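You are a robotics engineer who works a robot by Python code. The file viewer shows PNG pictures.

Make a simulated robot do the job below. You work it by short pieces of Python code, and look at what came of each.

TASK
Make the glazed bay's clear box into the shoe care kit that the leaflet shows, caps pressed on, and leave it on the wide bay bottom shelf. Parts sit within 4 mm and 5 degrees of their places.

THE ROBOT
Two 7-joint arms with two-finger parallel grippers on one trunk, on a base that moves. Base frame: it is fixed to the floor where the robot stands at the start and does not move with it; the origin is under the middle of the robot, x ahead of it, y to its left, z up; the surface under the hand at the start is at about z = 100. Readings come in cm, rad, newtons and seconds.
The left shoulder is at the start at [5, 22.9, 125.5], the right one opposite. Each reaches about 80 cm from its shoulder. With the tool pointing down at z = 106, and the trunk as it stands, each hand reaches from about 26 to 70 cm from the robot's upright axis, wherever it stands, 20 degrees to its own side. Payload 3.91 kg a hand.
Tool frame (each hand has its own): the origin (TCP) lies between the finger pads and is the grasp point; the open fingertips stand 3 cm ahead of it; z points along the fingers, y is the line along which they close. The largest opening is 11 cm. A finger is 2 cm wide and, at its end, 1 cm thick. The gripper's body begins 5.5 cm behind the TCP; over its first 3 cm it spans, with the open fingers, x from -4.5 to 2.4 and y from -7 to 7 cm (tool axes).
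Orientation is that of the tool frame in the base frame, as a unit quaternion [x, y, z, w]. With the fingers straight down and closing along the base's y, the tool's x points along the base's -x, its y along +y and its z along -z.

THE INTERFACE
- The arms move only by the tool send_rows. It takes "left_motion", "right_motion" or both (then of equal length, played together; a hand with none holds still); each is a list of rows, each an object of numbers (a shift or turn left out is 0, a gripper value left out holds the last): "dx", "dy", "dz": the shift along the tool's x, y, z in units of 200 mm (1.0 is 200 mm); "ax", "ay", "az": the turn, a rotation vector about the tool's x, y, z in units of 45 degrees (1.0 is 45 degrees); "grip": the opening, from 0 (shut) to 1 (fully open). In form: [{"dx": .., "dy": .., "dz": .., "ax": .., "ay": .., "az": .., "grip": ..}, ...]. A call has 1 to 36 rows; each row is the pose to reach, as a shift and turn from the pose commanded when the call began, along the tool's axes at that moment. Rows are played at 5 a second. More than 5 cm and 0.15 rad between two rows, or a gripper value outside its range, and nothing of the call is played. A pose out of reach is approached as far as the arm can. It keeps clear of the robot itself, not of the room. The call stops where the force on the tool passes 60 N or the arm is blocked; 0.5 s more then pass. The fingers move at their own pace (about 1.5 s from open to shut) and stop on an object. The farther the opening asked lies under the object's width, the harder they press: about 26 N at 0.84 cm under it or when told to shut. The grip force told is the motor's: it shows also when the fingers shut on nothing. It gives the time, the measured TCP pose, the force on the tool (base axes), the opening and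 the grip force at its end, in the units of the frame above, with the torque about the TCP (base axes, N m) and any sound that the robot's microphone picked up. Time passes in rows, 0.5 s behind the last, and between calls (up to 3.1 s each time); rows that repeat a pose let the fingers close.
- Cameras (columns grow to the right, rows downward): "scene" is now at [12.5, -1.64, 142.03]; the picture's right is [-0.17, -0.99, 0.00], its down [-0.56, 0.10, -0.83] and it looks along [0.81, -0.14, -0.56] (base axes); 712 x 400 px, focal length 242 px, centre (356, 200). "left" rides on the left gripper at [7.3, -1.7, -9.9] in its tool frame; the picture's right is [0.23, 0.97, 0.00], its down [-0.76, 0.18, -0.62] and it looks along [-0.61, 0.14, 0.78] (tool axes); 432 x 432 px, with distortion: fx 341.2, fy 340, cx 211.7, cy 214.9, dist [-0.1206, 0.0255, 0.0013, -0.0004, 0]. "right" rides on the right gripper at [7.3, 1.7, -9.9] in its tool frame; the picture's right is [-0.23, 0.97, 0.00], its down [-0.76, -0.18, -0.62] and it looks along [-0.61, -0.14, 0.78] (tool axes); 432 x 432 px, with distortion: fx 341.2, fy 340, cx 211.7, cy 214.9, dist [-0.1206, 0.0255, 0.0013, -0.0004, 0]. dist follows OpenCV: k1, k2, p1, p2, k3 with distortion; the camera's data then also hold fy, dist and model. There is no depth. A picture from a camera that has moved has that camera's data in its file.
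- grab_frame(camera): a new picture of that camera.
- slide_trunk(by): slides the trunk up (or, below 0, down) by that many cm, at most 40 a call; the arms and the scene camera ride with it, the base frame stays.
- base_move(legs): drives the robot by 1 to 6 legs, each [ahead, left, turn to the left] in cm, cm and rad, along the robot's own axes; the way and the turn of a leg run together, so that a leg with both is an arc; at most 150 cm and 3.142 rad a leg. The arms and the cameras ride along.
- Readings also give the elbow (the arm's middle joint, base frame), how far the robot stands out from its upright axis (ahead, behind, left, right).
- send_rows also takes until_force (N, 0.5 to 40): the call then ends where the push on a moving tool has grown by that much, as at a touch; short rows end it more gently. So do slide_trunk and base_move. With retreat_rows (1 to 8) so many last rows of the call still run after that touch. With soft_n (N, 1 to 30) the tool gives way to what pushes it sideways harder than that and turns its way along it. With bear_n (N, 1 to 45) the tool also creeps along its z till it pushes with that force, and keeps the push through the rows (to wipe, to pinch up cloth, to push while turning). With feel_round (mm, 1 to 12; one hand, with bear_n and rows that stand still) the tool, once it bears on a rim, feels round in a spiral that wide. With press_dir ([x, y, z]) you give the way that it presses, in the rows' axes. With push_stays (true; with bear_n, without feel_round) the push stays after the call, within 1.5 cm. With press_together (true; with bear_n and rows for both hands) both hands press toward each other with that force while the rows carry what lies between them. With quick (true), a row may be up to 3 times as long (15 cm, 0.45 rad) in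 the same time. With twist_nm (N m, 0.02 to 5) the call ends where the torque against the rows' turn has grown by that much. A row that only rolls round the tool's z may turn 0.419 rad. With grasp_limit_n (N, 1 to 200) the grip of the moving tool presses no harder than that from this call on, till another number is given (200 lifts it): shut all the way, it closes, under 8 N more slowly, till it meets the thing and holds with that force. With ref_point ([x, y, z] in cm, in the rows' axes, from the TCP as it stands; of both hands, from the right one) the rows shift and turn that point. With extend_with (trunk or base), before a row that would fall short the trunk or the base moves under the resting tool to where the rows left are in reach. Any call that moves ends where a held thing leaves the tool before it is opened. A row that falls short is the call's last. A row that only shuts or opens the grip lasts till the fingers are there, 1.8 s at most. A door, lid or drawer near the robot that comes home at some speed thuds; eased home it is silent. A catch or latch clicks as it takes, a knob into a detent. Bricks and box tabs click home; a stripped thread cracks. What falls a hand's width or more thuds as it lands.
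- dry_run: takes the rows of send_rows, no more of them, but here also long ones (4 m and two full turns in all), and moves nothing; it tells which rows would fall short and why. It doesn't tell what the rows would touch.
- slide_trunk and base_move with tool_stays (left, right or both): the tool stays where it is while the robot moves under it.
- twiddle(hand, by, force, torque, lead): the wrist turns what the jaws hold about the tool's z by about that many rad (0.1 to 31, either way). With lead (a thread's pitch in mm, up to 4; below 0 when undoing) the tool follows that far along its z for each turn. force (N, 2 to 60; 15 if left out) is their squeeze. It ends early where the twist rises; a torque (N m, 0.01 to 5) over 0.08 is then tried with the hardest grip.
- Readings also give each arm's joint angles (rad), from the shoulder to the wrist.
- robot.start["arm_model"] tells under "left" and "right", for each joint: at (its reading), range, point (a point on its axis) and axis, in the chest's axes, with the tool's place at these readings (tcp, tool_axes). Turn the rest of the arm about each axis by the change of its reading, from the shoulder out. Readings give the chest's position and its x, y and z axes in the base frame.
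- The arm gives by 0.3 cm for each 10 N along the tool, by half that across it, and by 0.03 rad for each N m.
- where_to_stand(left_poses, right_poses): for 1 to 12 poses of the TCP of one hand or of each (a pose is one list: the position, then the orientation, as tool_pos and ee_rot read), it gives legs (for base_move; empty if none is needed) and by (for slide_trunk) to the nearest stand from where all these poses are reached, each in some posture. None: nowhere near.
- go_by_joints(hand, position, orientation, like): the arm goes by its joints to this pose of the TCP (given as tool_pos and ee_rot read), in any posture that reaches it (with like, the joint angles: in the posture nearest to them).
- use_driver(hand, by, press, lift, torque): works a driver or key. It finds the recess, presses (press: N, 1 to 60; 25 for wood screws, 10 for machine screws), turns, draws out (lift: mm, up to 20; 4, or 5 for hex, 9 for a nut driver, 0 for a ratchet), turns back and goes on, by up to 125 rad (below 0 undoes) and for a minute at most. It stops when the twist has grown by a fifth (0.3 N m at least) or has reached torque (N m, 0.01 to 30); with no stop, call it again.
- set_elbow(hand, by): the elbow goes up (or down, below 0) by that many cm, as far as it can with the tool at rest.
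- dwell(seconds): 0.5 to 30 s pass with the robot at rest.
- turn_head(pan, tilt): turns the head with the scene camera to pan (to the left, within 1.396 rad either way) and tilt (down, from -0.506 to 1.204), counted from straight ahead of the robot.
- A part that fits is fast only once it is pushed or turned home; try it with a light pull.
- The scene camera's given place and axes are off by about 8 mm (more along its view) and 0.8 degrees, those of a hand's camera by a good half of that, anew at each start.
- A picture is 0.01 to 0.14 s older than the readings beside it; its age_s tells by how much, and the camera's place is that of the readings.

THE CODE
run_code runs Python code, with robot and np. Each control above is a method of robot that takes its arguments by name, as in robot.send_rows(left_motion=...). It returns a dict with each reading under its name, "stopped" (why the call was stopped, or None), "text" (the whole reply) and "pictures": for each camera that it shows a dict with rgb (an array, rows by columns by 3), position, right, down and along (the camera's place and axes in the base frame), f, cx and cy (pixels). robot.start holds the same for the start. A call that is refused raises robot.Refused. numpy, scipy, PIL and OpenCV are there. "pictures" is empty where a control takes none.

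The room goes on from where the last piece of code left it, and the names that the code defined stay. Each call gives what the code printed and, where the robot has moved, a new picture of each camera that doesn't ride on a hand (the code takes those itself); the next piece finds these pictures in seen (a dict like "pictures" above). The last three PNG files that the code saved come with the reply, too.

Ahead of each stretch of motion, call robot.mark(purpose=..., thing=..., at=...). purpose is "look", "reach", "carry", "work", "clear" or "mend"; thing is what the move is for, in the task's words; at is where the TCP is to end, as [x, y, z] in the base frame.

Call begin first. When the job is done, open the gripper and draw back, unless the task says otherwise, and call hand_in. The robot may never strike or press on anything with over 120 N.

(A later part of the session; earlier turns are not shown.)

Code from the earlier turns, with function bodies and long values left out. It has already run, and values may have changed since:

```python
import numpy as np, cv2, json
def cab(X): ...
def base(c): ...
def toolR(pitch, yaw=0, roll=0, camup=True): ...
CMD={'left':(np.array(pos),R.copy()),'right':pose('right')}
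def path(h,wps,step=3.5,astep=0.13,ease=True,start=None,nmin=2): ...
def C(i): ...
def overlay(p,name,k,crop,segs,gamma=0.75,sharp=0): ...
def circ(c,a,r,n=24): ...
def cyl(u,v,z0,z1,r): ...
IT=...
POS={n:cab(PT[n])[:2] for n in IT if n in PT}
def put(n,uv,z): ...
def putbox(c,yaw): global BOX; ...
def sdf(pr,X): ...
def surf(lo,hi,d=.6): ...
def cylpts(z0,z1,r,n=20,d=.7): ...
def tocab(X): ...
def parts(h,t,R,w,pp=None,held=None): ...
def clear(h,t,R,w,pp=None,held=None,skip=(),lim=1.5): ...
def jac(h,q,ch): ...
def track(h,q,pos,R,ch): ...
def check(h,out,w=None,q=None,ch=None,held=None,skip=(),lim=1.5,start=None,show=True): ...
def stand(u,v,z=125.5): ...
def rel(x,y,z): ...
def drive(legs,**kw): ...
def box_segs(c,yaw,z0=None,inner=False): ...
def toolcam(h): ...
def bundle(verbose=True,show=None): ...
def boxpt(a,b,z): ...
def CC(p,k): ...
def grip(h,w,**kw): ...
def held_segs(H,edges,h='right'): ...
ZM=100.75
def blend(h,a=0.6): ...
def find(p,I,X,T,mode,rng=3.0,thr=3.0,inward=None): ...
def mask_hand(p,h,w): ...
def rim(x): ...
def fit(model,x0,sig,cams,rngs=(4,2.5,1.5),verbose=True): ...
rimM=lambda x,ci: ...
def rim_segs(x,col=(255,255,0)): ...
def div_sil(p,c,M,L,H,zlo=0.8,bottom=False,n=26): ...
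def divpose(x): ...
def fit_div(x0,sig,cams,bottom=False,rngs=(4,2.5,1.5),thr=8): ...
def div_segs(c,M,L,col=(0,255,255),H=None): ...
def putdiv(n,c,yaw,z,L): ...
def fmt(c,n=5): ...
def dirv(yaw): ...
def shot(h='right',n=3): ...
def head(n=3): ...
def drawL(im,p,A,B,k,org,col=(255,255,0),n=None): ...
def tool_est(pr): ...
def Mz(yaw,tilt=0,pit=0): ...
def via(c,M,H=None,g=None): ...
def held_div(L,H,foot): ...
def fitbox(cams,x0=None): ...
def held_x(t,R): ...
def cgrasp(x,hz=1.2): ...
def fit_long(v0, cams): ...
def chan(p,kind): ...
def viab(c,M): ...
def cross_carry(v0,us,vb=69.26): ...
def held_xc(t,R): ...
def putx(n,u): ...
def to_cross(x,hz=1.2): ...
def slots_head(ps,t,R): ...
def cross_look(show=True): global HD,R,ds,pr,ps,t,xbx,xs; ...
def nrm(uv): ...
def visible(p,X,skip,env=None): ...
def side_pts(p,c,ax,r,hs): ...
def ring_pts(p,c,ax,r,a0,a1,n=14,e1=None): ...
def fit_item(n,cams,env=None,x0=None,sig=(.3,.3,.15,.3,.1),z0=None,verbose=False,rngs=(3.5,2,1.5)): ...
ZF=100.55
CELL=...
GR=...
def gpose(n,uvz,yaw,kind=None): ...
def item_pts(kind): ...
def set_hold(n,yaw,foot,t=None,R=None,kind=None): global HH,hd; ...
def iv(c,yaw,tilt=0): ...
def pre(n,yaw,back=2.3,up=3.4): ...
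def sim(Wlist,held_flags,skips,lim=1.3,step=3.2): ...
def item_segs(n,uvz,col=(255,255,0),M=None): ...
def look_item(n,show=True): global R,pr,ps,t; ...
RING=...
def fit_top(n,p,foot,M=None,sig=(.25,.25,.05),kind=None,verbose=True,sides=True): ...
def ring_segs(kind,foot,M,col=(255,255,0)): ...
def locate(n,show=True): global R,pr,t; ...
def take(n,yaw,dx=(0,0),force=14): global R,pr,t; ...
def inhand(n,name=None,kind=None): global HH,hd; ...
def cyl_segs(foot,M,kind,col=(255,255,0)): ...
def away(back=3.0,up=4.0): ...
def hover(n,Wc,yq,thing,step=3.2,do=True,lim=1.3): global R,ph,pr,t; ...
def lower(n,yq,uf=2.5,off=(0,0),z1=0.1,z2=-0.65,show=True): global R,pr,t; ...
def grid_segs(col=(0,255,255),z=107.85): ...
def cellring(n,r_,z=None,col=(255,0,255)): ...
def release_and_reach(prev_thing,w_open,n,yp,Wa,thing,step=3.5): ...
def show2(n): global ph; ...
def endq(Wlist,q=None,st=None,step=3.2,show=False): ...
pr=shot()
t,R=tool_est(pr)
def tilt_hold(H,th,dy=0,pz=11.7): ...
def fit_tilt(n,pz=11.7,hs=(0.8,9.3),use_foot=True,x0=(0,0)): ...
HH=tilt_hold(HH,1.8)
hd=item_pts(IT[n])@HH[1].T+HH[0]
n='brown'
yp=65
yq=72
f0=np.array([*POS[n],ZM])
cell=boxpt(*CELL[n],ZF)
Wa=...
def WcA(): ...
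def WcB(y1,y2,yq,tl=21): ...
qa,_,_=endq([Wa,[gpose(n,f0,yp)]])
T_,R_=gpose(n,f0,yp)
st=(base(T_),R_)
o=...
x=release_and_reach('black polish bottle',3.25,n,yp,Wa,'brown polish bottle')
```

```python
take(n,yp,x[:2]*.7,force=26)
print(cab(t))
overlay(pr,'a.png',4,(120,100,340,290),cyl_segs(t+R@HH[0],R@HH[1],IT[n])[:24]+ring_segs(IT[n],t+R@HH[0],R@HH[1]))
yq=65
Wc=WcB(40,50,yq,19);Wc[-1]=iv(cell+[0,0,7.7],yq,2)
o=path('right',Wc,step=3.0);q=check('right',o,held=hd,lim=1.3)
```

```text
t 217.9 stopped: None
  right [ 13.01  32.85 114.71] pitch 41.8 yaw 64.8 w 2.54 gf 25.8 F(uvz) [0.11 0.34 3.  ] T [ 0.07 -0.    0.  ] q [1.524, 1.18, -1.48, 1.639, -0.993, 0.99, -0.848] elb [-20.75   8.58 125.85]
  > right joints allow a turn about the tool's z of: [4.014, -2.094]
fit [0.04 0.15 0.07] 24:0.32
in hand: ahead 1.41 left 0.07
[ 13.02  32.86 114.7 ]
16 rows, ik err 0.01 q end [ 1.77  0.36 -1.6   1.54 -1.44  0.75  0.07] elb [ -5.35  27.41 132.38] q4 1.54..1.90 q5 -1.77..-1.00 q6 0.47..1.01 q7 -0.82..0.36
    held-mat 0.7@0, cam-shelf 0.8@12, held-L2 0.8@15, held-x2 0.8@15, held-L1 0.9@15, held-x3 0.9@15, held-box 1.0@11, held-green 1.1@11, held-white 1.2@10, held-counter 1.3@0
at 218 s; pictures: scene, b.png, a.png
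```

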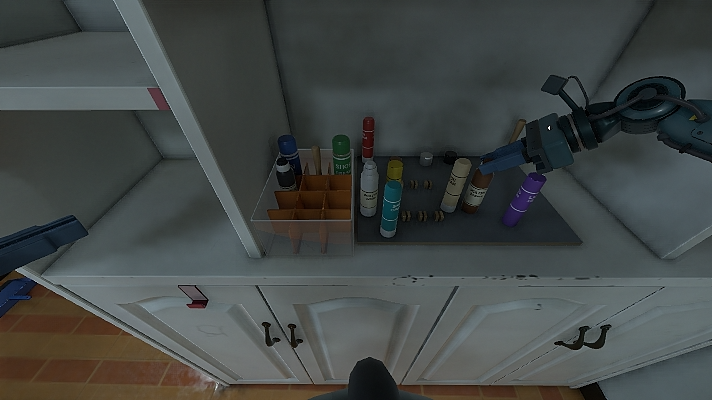

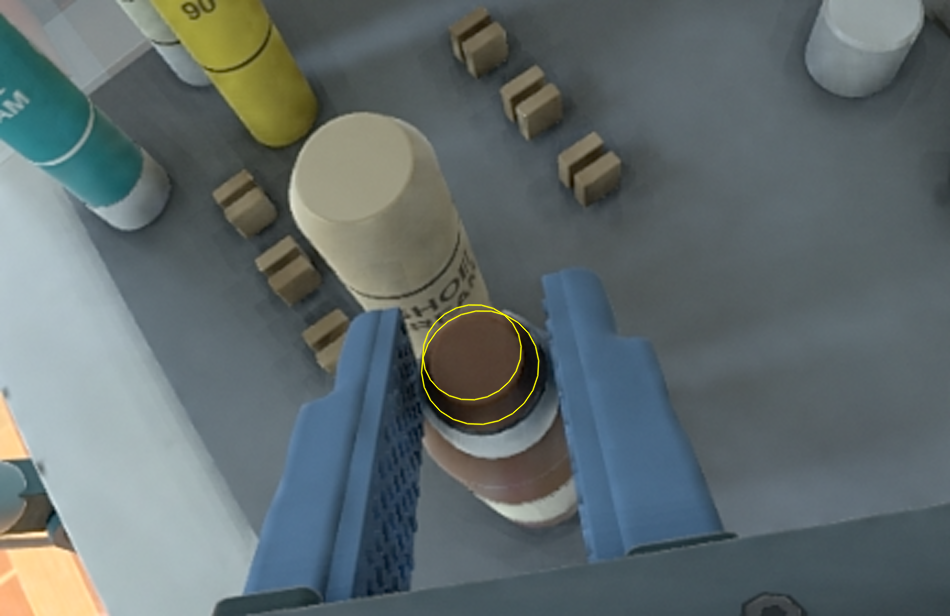

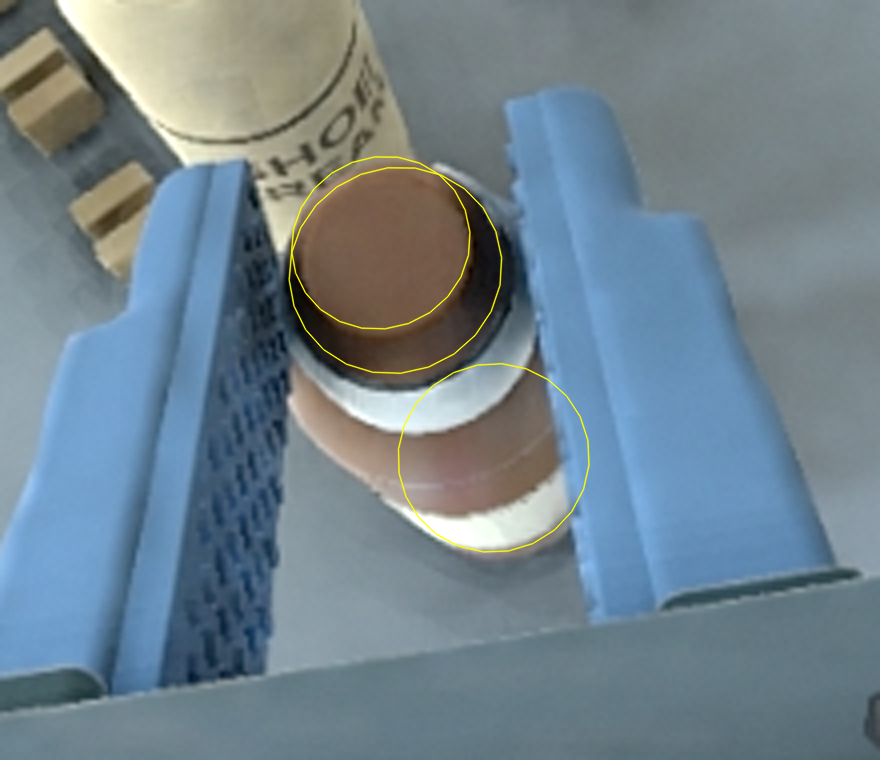

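```python
tc,Rt=pr['tool'];H0=(HH[0]-0.09*HH[1][:,0]-0.07*HH[1][:,1],HH[1]);f_=tc+Rt@H0[0];M=Rt@H0[1]
def mod(x,ci):
    c=f_+x[0]*M[:,0]+x[1]*M[:,1]
    A=[ring_pts(pr,c+x[2]*M[:,2],M[:,2],x[3],-130,130,20),ring_pts(pr,c+x[4]*M[:,2],M[:,2],x[5],-80,80,16),ring_pts(pr,c+x[6]*M[:,2],M[:,2],x[7],-60,60,14),ring_pts(pr,c+x[8]*M[:,2],M[:,2],x[9],-50,50,12)]
    return [(np.vstack([a[0] for a in A]),np.vstack([a[1] for a in A]),'rgb','any',None,2)]
xr,_=fit(mod,[0,0,13.45,.82,12.45,1.18,11.0,1.3,9.9,1.8],[.1,.1,.1,.1,.3,.1,.3,.04,.3,.03],[pr],(4,2.5,1.5))
c=f_+xr[0]*M[:,0]+xr[1]*M[:,1]
overlay(pr,'a.png',5,(160,120,300,260),[(a,b,(255,255,0)) for z_,r_ in xr[2:].reshape(-1,2) for a,b in circ(c+z_*M[:,2],M[:,2],r_)])
```

```text
fit [ 0.02  0.04 13.46  0.85 12.37  1.18 10.88  1.34 10.08  1.79] 44:0.08
at 218 s; pictures: a.png
```

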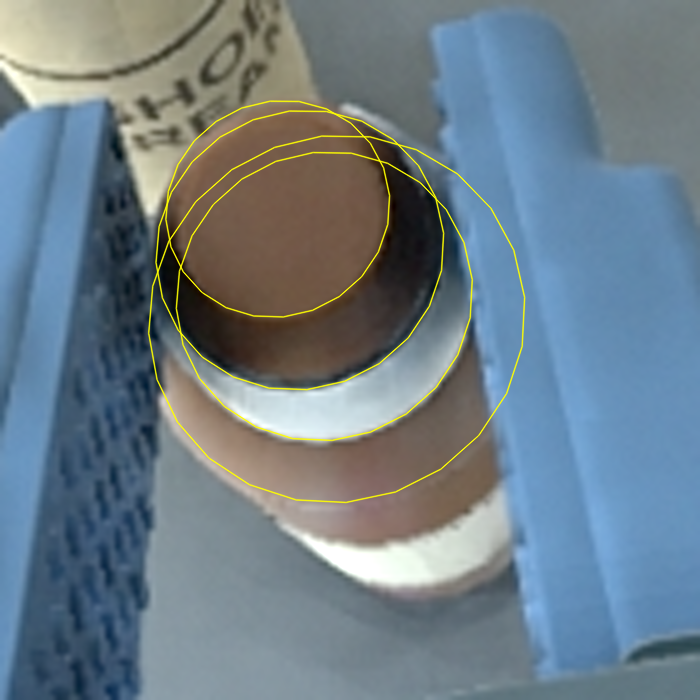

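```python
RING['polish']=[(13.46,0.85,-130,130),(12.37,1.18,-85,85),(10.88,1.34,-65,65)]
HH=H0;inhand(n)
Wc=WcB(40,50,yq,21);Wc[-1]=iv(cell+[0,0,7.8],yq,1.5)
hover(n,Wc,yq,'brown polish bottle',step=3.0)
xs=fit_tilt(n,use_foot=False,x0=(.5,0))
```

```text
fit [ 0.01  0.04 -0.  ] 27:0.08
in hand: ahead 1.33 left 0.04
16 rows, ik err 0.02 q end [ 1.78  0.35 -1.6   1.53 -1.42  0.75  0.06] elb [ -5.31  27.73 132.67] q4 1.53..1.92 q5 -1.77..-1.00 q6 0.43..1.01 q7 -0.82..0.37
    held-mat 0.8@0, held-box 0.8@11, held-x2 0.9@15, held-L2 0.9@15, held-L1 0.9@15, held-x3 1.0@15, cam-shelf 1.1@12, held-green 1.1@11, held-white 1.1@10
t 221.7 stopped: None
  right [ 14.15  67.93 121.88] pitch 40.7 yaw 65.2 w 2.54 gf 25.7 F(uvz) [ 0.26  0.18 -1.4 ] T [ 0.01  0.04 -0.03] q [1.796, 0.347, -1.625, 1.524, -1.405, 0.744, 0.058] elb [ -5.28  27.72 132.89]
  > right joints allow a turn about the tool's z of: [4.189, -2.967]
fit [0.01 0.   0.01] 28:0.10
in hand: ahead 1.34 left 0.05
foot [ 14.79  69.44 108.05] axis [-0.01 -0.02  1.  ] cell [ 14.82  69.32 100.55]
fit [ 12.    69.35   0.01  22.41  16.85 110.96] 48:0.07
box seen by hand [-0.02  0.04 -0.32]
fit [ 0.7  -0.32] 26:0.29
at 222 s; pictures: scene, a.png, b.png
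```

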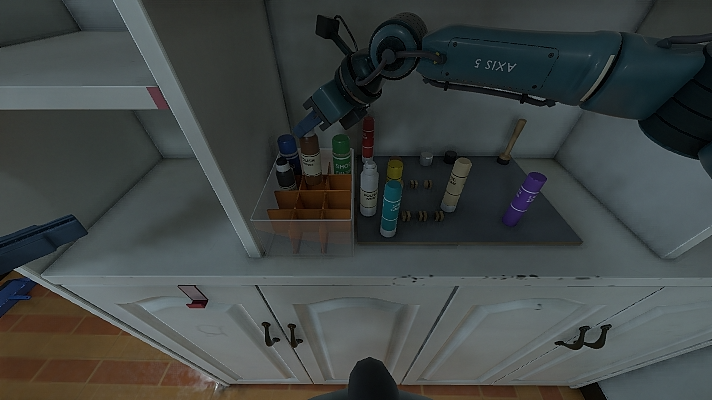

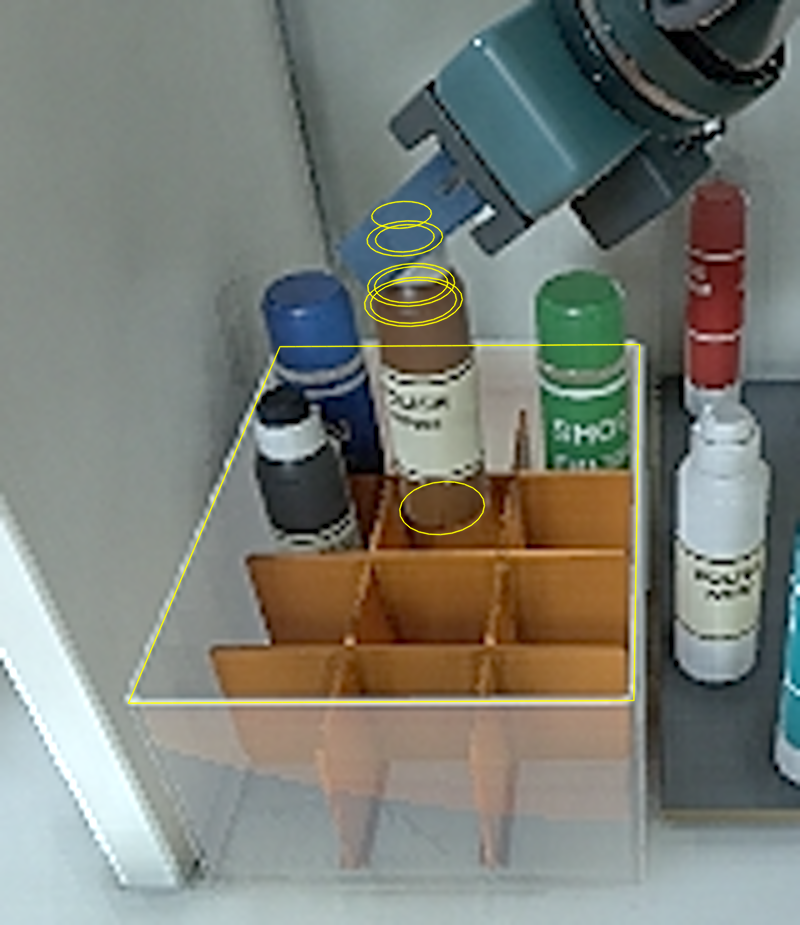

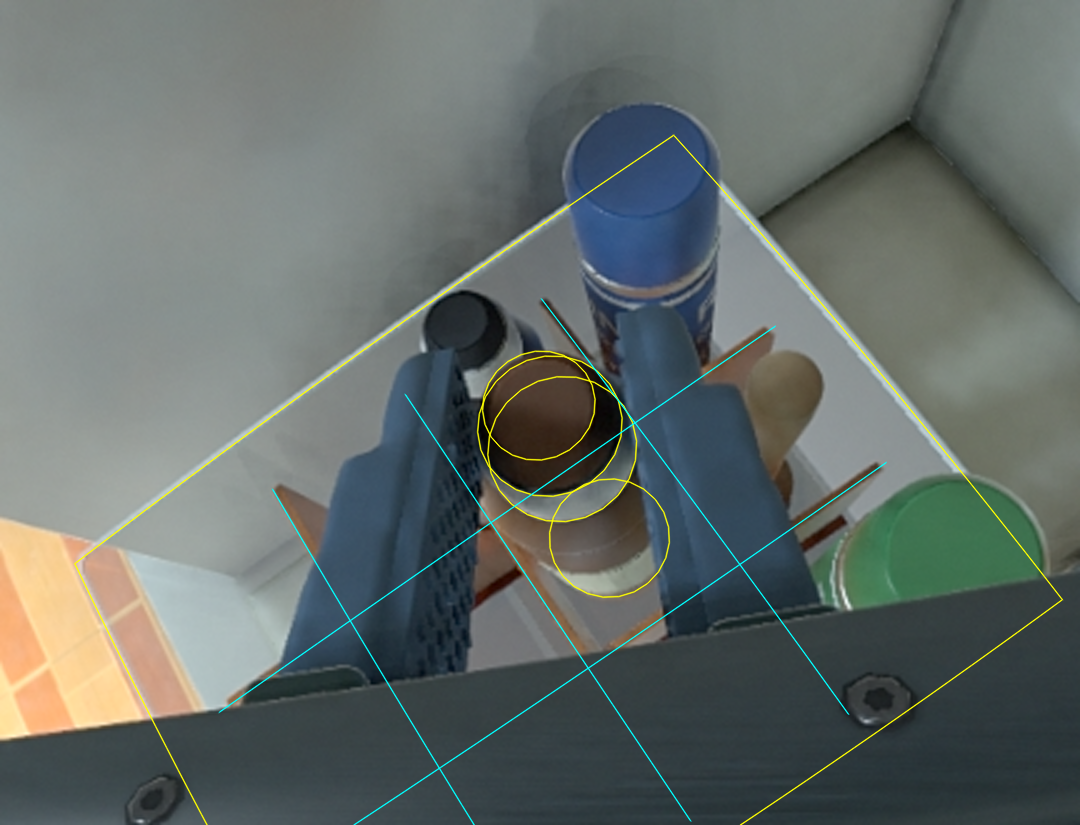

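```python
r=lower(n,yq,off=(0.06,.1))
```

```text
t 226.1 stopped: stopped in row 9 (right hand): the force on the tool changed by as much as was asked; the commanded pose now lies on the row's line, as far along as the tool got
  right [ 14.21  68.28 114.32] pitch 41.7 yaw 64.9 w 2.54 gf 26.2 F(uvz) [-0.18  0.26  0.1 ] T [ 0.03 -0.    0.  ] q [1.691, 0.332, -1.723, 1.536, -1.529, 0.621, 0.094] elb [ -4.55  28.25 129.89]
  > right joints allow a turn about the tool's z of: [2.967, -2.967]
  > stopped in row 9 (right hand): the force on the tool changed by as much as was asked; the commanded pose now lies on the row's line, as far along as the tool got
fit [0.   0.   0.01] 28:0.11
in hand: ahead 1.34 left 0.05
foot [ 14.86  69.48 100.37] axis [-0. -0.  1.] cell [ 14.88  69.42 100.55]
fit [ 12.01  69.43   0.08  22.42  16.85 110.97] 31:0.04
box seen by hand [-0.01  0.12 -0.25]
at 226 s; pictures: scene, a.png, b.png
```

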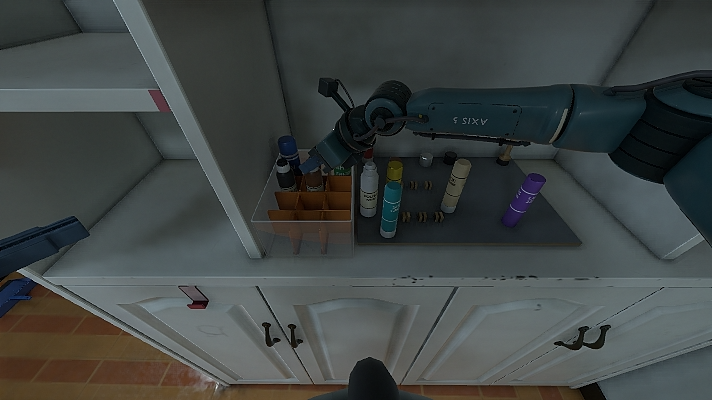

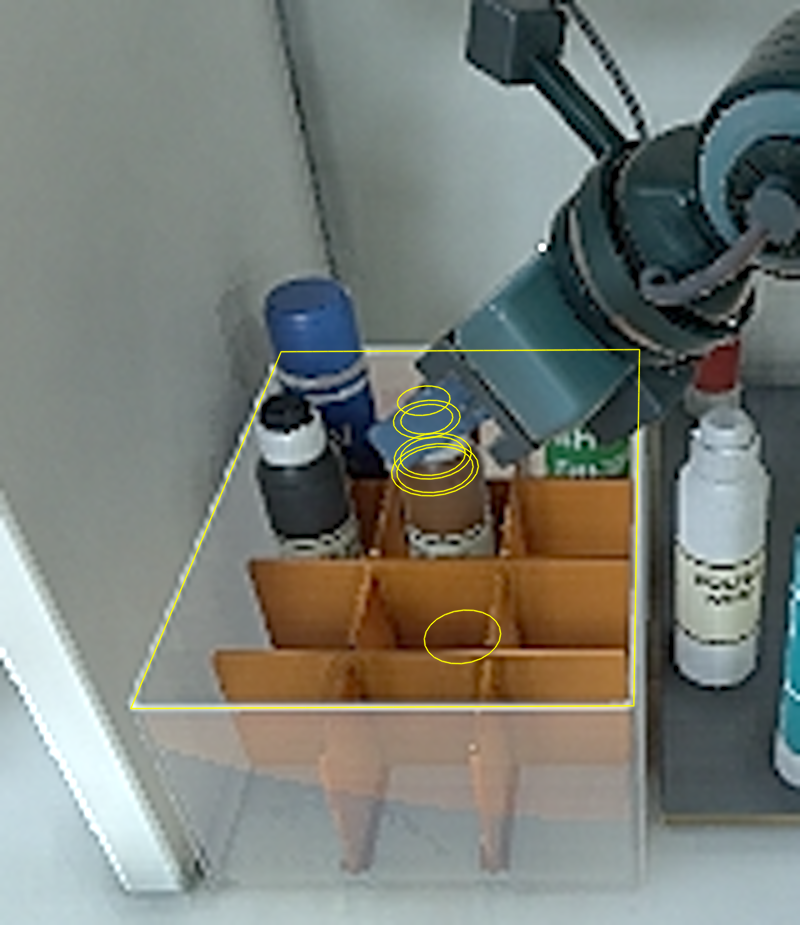

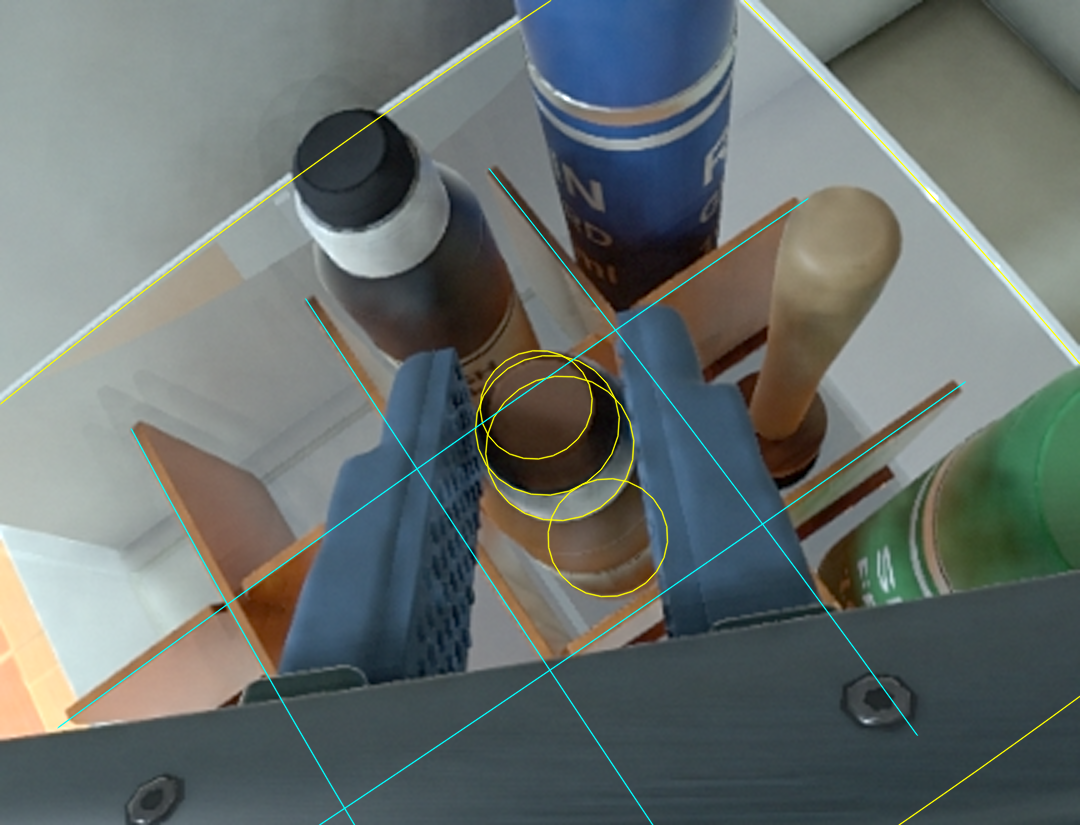

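```python
put('brown',[14.86,69.37],ZF);CMD['right']=(t,R)
n='white';f0=np.array([*POS[n],ZM]);cell=boxpt(*CELL[n],ZF)
def Ww(yp,yq,tl=20): return [iv(f0+[0,0,2.5],yp),iv([12.8,57.4,108.5],yp,6),iv([12.9,57.8,112.2],(2*yp+yq)/3,tl),iv([13.4,61,112.7],(yp+yq)/2,tl+1),iv([14.0,64.0,112.2],(yp+2*yq)/3,tl-1),iv([14.6,64.1,109.8],yq,8),iv(cell+[0,0.1,7.8],yq,2)]
for yp,yq in ((60,45),(45,40),(35,30),(20,20)):
    set_hold(n,yp,f0);print('---',yp,yq)
    Wa=[away(2.3,3.8),([12.3,60,119.6],toolR(41,(65+yp)/2),4.0),(pre(n,yp)[0]+[0,0.5,1],pre(n,yp)[1]),pre(n,yp)]
    sim([Wa,[gpose(n,f0,yp)],Ww(yp,yq),[iv(cell-[0,0,.3],yq)]],[0,0,2.55,3.25],[['brown'],[n],[n],[n,'counter','L2','x2','x3',('held','box')]])
```

```text
--- 60 45
7 rows, ik err 0.01 q end [ 1.79  0.78 -1.71  1.9  -1.49  0.7   0.09] elb [-11.39  16.08 131.39] q4 1.56..1.90 q5 -1.52..-1.47 q6 0.63..0.72 q7 0.09..0.11
    
3 rows, ik err 0.02 q end [ 1.73  0.71 -1.75  1.85 -1.57  0.63  0.13] elb [ -9.68  17.9  130.19] q4 1.85..1.89 q5 -1.57..-1.50 q6 0.63..0.69 q7 0.10..0.13
    fing-yellow 0.6@2
10 rows, ik err 0.02 q end [ 1.84  0.49 -1.65  1.79 -1.86  0.83  0.71] elb [ -6.96  23.68 133.89] q4 1.79..2.09 q5 -2.18..-1.47 q6 0.44..0.83 q7 0.10..0.85
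    held-box 0.7@9, held-mat 0.8@0, held-x2 0.8@9, held-x3 1.0@9, cam-shelf 1.0@5, held-L2 1.1@9
4 rows, ik err 0.01 q end [ 1.71  0.47 -1.73  1.79 -2.03  0.76  0.79] elb [ -5.96  24.31 130.19] q4 1.79..1.79 q5 -2.03..-1.87 q6 0.76..0.83 q7 0.72..0.79
    fing-green 0.7@3, fing-box 0.8@3
--- 45 40
7 rows, ik err 0.01 q end [ 1.89  0.74 -1.81  2.03 -1.88  0.74  0.72] elb [-11.11  17.12 133.8 ] q4 1.56..2.03 q5 -1.88..-1.48 q6 0.63..0.75 q7 0.10..0.72
    
3 rows, ik err 0.02 q end [ 1.81  0.66 -1.83  1.96 -1.99  0.69  0.77] elb [ -9.3   18.93 132.17] q4 1.96..2.02 q5 -1.99..-1.90 q6 0.69..0.73 q7 0.73..0.77
    fing-yellow 0.1@2
10 rows, ik err 0.02 q end [ 1.9   0.46 -1.72  1.81 -1.92  0.84  0.89] elb [ -7.12  24.49 135.67] q4 1.81..2.22 q5 -2.39..-1.89 q6 0.64..0.84 q7 0.73..1.17
    held-box 0.7@9, held-mat 0.8@0, held-x2 0.9@9, fing-yellow 1.0@0, held-x3 1.0@9, cam-shelf 1.1@5, held-L2 1.1@9, wrist-shelf 1.1@9, fore-shelf 1.2@9
4 rows, ik err 0.01 q end [ 1.77  0.44 -1.8   1.8  -2.11  0.79  0.98] elb [ -5.84  25.21 131.84] q4 1.80..1.82 q5 -2.11..-1.94 q6 0.79..0.84 q7 0.90..0.98
    fing-box 0.6@3, fing-green 0.8@3
--- 35 30
7 rows, ik err 0.02 q end [ 1.92  0.68 -1.82  2.08 -2.06  0.87  1.06] elb [-10.24  18.62 134.77] q4 1.56..2.08 q5 -2.06..-1.50 q6 0.64..0.87 q7 0.10..1.06
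    
3 rows, ik err 0.02 q end [ 1.83  0.61 -1.85  2.   -2.16  0.83  1.09] elb [ -8.58  20.28 132.95] q4 2.00..2.07 q5 -2.16..-2.08 q6 0.83..0.87 q7 1.06..1.09
    fing-yellow -0.1@2, fing-box 1.1@2
10 rows, ik err 0.02 q end [ 1.92  0.4  -1.73  1.83 -2.04  0.98  1.15] elb [ -6.68  26.28 136.5 ] q4 1.83..2.28 q5 -2.52..-2.04 q6 0.83..1.01 q7 1.06..1.43
    held-box 0.7@9, held-mat 0.8@0, fing-yellow 0.8@0, held-x2 0.9@9, wrist-shelf 1.0@9, held-x3 1.0@9, cam-shelf 1.1@5, held-L2 1.1@9, fore-shelf 1.3@9
4 rows, ik err 0.01 q end [ 1.79  0.37 -1.81  1.82 -2.21  0.93  1.23] elb [ -5.33  27.   132.54] q4 1.82..1.83 q5 -2.21..-2.05 q6 0.93..0.98 q7 1.16..1.23
    fing-box 0.4@3, fing-green 1.2@3
--- 20 20
9 rows, ik err 0.02 q end [ 1.94  0.55 -1.82  2.09 -2.17  1.12  1.43] elb [ -8.47  22.1  136.12] q4 1.56..2.09 q5 -2.17..-1.50 q6 0.64..1.12 q7 0.10..1.43
    
3 rows, ik err 0.02 q end [ 1.86  0.5  -1.87  2.01 -2.26  1.07  1.44] elb [ -7.19  23.33 134.12] q4 2.01..2.08 q5 -2.26..-2.18 q6 1.07..1.11 q7 1.43..1.44
    fing-yellow -0.0@2, fing-box 0.9@2
10 rows, ik err 0.02 q end [ 1.95  0.32 -1.75  1.82 -2.08  1.12  1.35] elb [ -6.3   28.62 137.54] q4 1.82..2.29 q5 -2.52..-2.08 q6 1.07..1.26 q7 1.35..1.68
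    held-box 0.7@9, held-mat 0.8@0, held-x2 0.8@9, fing-yellow 0.9@0, held-x3 1.0@9, cam-shelf 1.1@5, held-L2 1.1@9, fore-shelf 1.2@9
4 rows, ik err 0.01 q end [ 1.82  0.3  -1.84  1.81 -2.24  1.07  1.45] elb [ -4.88  29.35 133.57] q4 1.81..1.82 q5 -2.24..-2.10 q6 1.07..1.12 q7 1.36..1.45
    fing-box 0.4@3
at 226 s; pictures: none, as the robot has not moved
```

```python
yp=69;yq=45;set_hold(n,yp,f0)
Wa=[away(2.3,3.8),([12.2,60,119.4],toolR(42,67),3.8),(pre(n,yp)[0]+[0,0.7,1],pre(n,yp)[1]),pre(n,yp)[:2]]
sim([Wa,[gpose(n,f0,yp)],Ww(yp,yq),[iv(cell-[0,0,.3],yq)]],[0,0,2.55,3.25],[[],[n],[n],[n,'counter','L2','x2','x3',('held','box')]])
x=release_and_reach('brown polish bottle',3.3,n,yp,Wa,'white polish bottle')
```

```text
7 rows, ik err 0.01 q end [ 1.7   0.78 -1.61  1.8  -1.28  0.78 -0.26] elb [-10.96  16.23 129.58] q4 1.56..1.80 q5 -1.52..-1.28 q6 0.63..0.79 q7 -0.26..0.10
    fing-brown -0.2@0
3 rows, ik err 0.01 q end [ 1.65  0.71 -1.65  1.76 -1.34  0.71 -0.24] elb [ -9.47  17.93 128.38] q4 1.76..1.79 q5 -1.34..-1.29 q6 0.71..0.77 q7 -0.26..-0.24
    fing-yellow 0.9@2
11 rows, ik err 0.02 q end [ 1.84  0.49 -1.65  1.79 -1.86  0.83  0.71] elb [ -6.97  23.68 133.92] q4 1.76..2.04 q5 -2.06..-1.22 q6 0.42..0.83 q7 -0.28..0.81
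    held-box 0.7@10, held-mat 0.7@0, held-x2 0.8@10, held-x3 1.0@10, cam-shelf 1.0@6, held-L2 1.1@10, held-counter 1.3@0
4 rows, ik err 0.01 q end [ 1.71  0.47 -1.73  1.79 -2.03  0.76  0.79] elb [ -5.96  24.31 130.22] q4 1.79..1.79 q5 -2.03..-1.87 q6 0.76..0.83 q7 0.72..0.79
    fing-green 0.7@3, fing-box 0.8@3
t 228.5 stopped: None
  right [ 11.38  53.73 117.94] pitch 42.2 yaw 68.8 w 3.82 gf 0.0 F(uvz) [ 0.06  0.54 -0.1 ] T [ 0.02 -0.01 -0.03] q [1.679, 0.782, -1.581, 1.792, -1.288, 0.801, -0.265] elb [-11.08  16.08 129.31]
  > right joints allow a turn about the tool's z of: [4.189, -2.793]
fit [-0.14  0.08 -0.07] 52:0.39
at 229 s; pictures: scene, a.png, b.png
```

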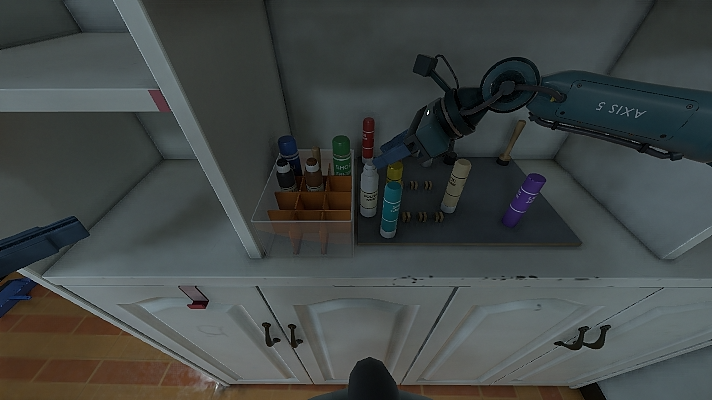

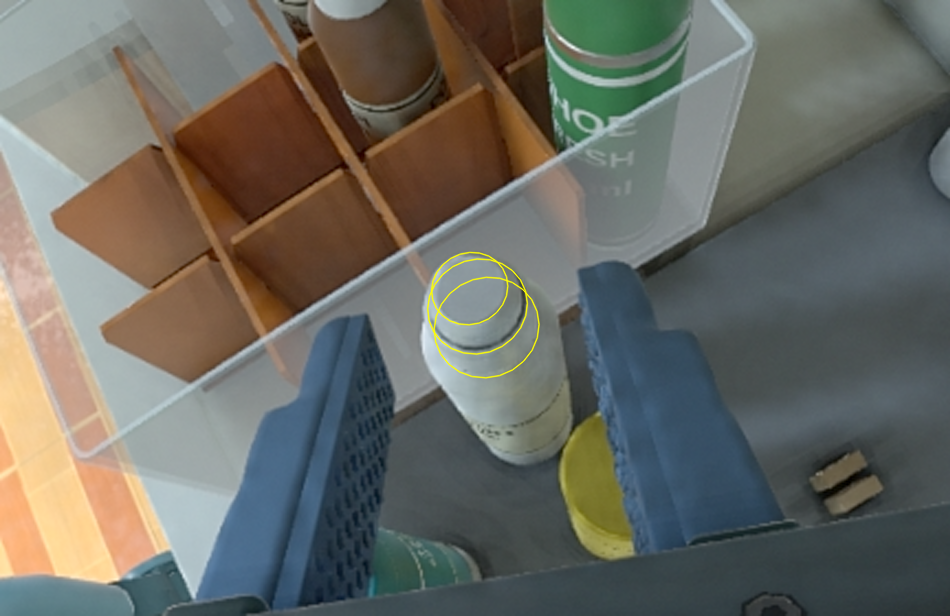

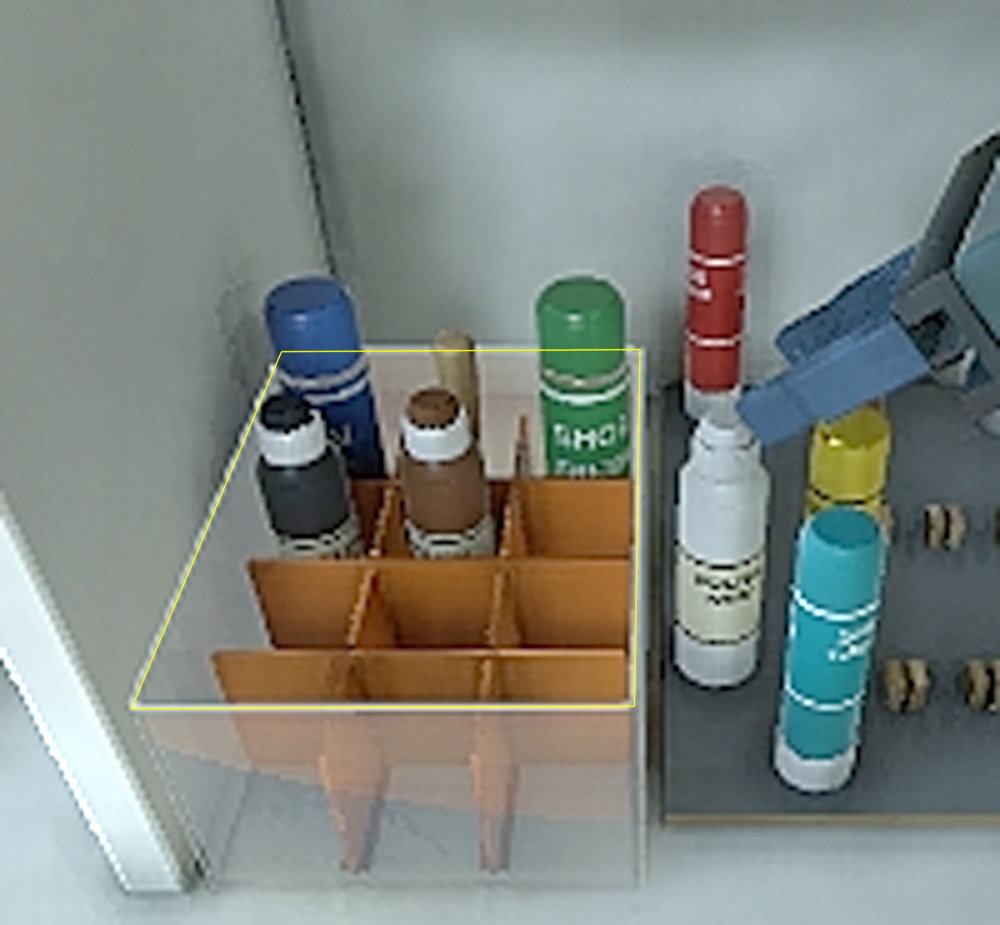

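```python
take(n,yp,x[:2]*.8,force=26)
print(cab(t))
overlay(pr,'a.png',4,(120,100,340,290),cyl_segs(t+R@HH[0],R@HH[1],IT[n])[:24]+ring_segs(IT[n],t+R@HH[0],R@HH[1]))
o=path('right',Ww(yp,yq,21),step=2.8);q=check('right',o,held=hd,lim=1.3)
```

```text
t 230.3 stopped: None
  right [ 12.31  56.21 114.66] pitch 41.5 yaw 69.1 w 2.52 gf 25.7 F(uvz) [-0.37  0.21  4.6 ] T [ 0.07 -0.05 -0.02] q [1.653, 0.705, -1.646, 1.756, -1.332, 0.705, -0.243] elb [ -9.55  18.13 128.16]
  > right joints allow a turn about the tool's z of: [4.363, -2.793]
fit [-0.17 -0.08 -0.05] 26:0.29
in hand: ahead 1.16 left 0.03
[ 12.26  56.22 114.63]
12 rows, ik err 0.02 q end [ 1.84  0.49 -1.64  1.77 -1.85  0.83  0.7 ] elb [ -7.1   23.87 133.61] q4 1.74..2.04 q5 -2.08..-1.22 q6 0.40..0.83 q7 -0.28..0.81
    held-mat 0.6@0, held-box 0.7@11, held-x2 0.8@11, held-x3 1.0@11, held-L2 1.1@11, cam-shelf 1.1@8, held-counter 1.2@0
at 230 s; pictures: scene, b.png, a.png
```

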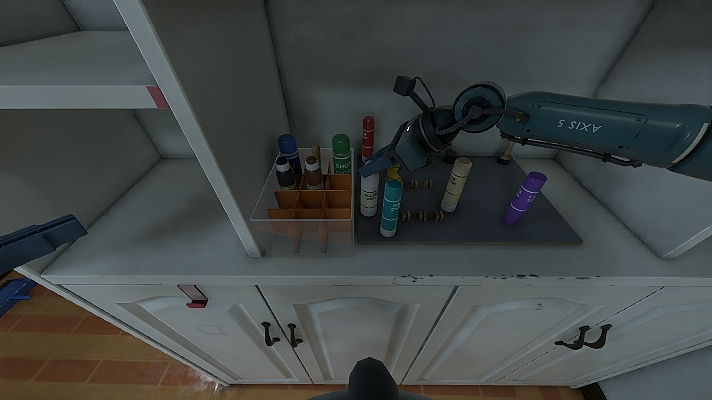

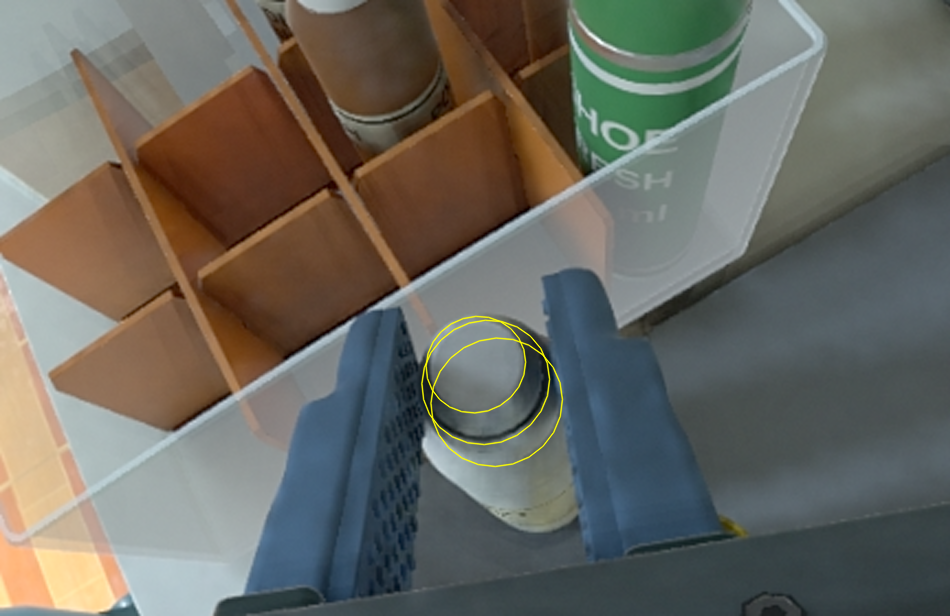

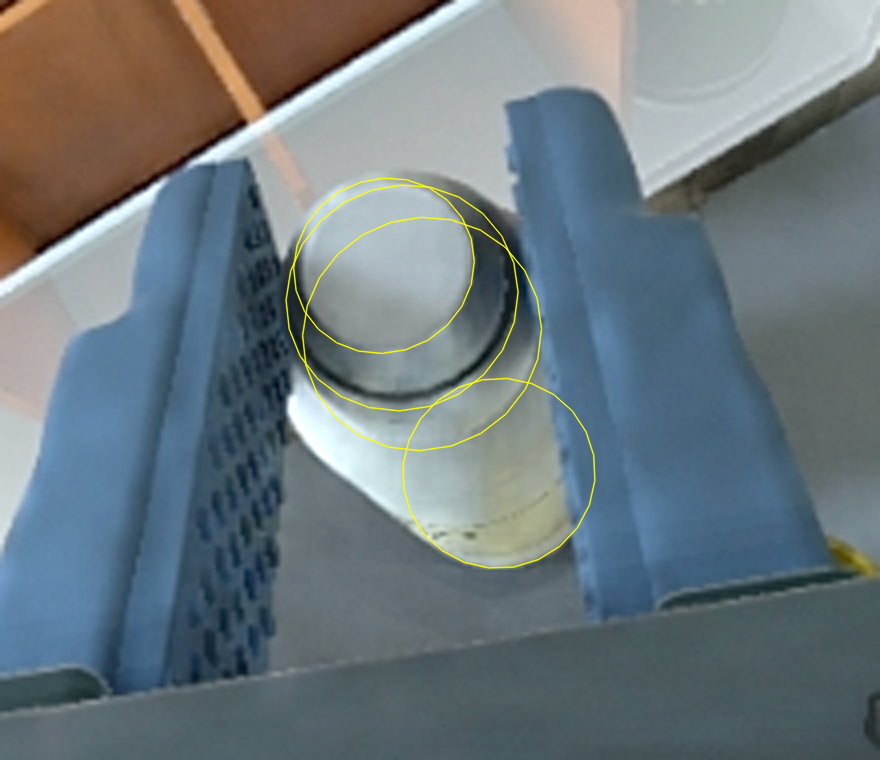

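```python
hover(n,Ww(yp,yq,21),yq,'white polish bottle',step=2.8)
xs=fit_tilt(n,use_foot=False,x0=(.5,0))
```

```text
12 rows, ik err 0.02 q end [ 1.84  0.49 -1.64  1.77 -1.85  0.83  0.7 ] elb [ -7.1   23.87 133.61] q4 1.74..2.04 q5 -2.08..-1.22 q6 0.40..0.83 q7 -0.28..0.81
    held-mat 0.6@0, held-box 0.7@11, held-x2 0.8@11, held-x3 1.0@11, held-L2 1.1@11, cam-shelf 1.1@8, held-counter 1.2@0
t 233.2 stopped: None
  right [ 13.67  62.5  122.07] pitch 40.1 yaw 45.1 w 2.5 gf 26.3 F(uvz) [ 0.03  0.63 -0.9 ] T [-0.03  0.   -0.03] q [1.803, 0.482, -1.607, 1.773, -1.866, 0.86, 0.698] elb [ -6.68  23.95 133.06]
  > right joints allow a turn about the tool's z of: [3.142, -3.84]
fit [0.07 0.01 0.01] 21:0.24
in hand: ahead 1.23 left 0.04
foot [ 14.79  63.71 108.23] axis [-0.02 -0.02  1.  ] cell [ 14.85  63.5  100.55]
fit [ 12.03  69.28   0.03  22.43  16.85 110.97] 49:0.12
box seen by hand [ 0.01 -0.03 -0.3 ]
fit [ 0.52 -0.03] 30:0.13
at 233 s; pictures: scene, a.png, b.png
```

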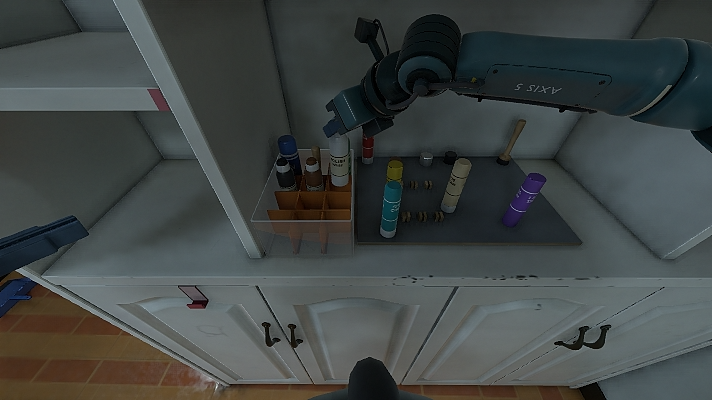

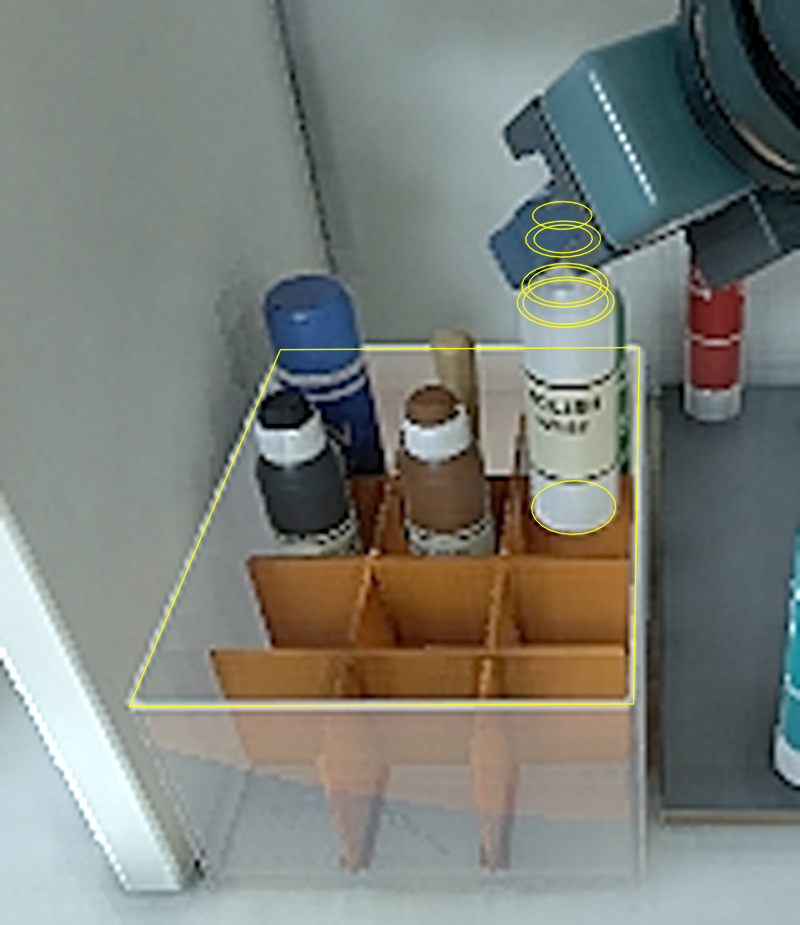

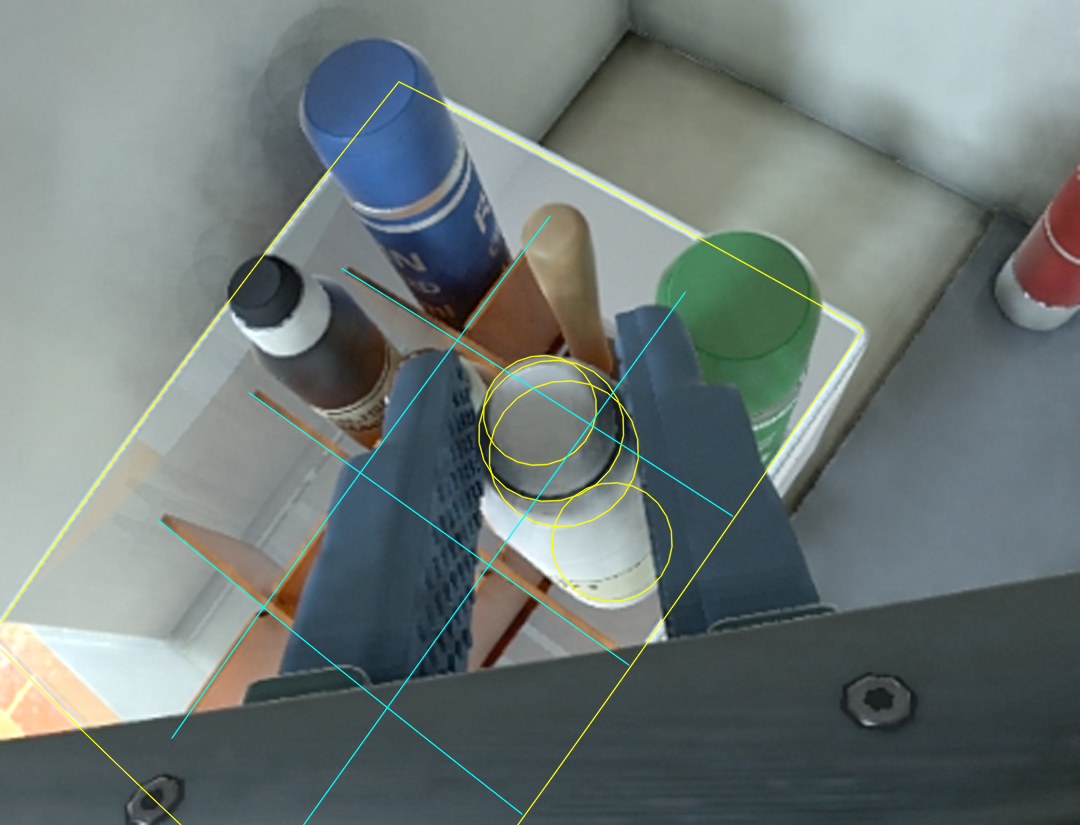

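```python
HH=tilt_hold(HH,0.65);hd=item_pts(IT[n])@HH[1].T+HH[0]
r=lower(n,yq,off=(0.04,.04))
```

```text
t 237.5 stopped: stopped in row 10 (right hand): the force on the tool changed by as much as was asked; the commanded pose now lies on the row's line, as far along as the tool got
  right [ 14.08  62.63 114.13] pitch 41.0 yaw 45.2 w 2.5 gf 25.2 F(uvz) [-0.38  0.62  0.2 ] T [-0.03  0.01 -0.04] q [1.663, 0.475, -1.686, 1.778, -2.058, 0.775, 0.763] elb [ -6.29  24.27 129.2 ]
  > right joints allow a turn about the tool's z of: [3.142, -5.236]
  > stopped in row 10 (right hand): the force on the tool changed by as much as was asked; the commanded pose now lies on the row's line, as far along as the tool got
fit [-0.1  -0.05 -0.09] 26:0.47
in hand: ahead 1.15 left -0.01
foot [ 14.91  63.36 100.31] axis [-0.  0.  1.] cell [ 14.89  63.54 100.55]
fit [ 12.02  69.28   0.11  22.42  16.84 110.96] 16:0.15
box seen by hand [-0.   -0.03 -0.22]
at 237 s; pictures: scene, a.png, b.png
```

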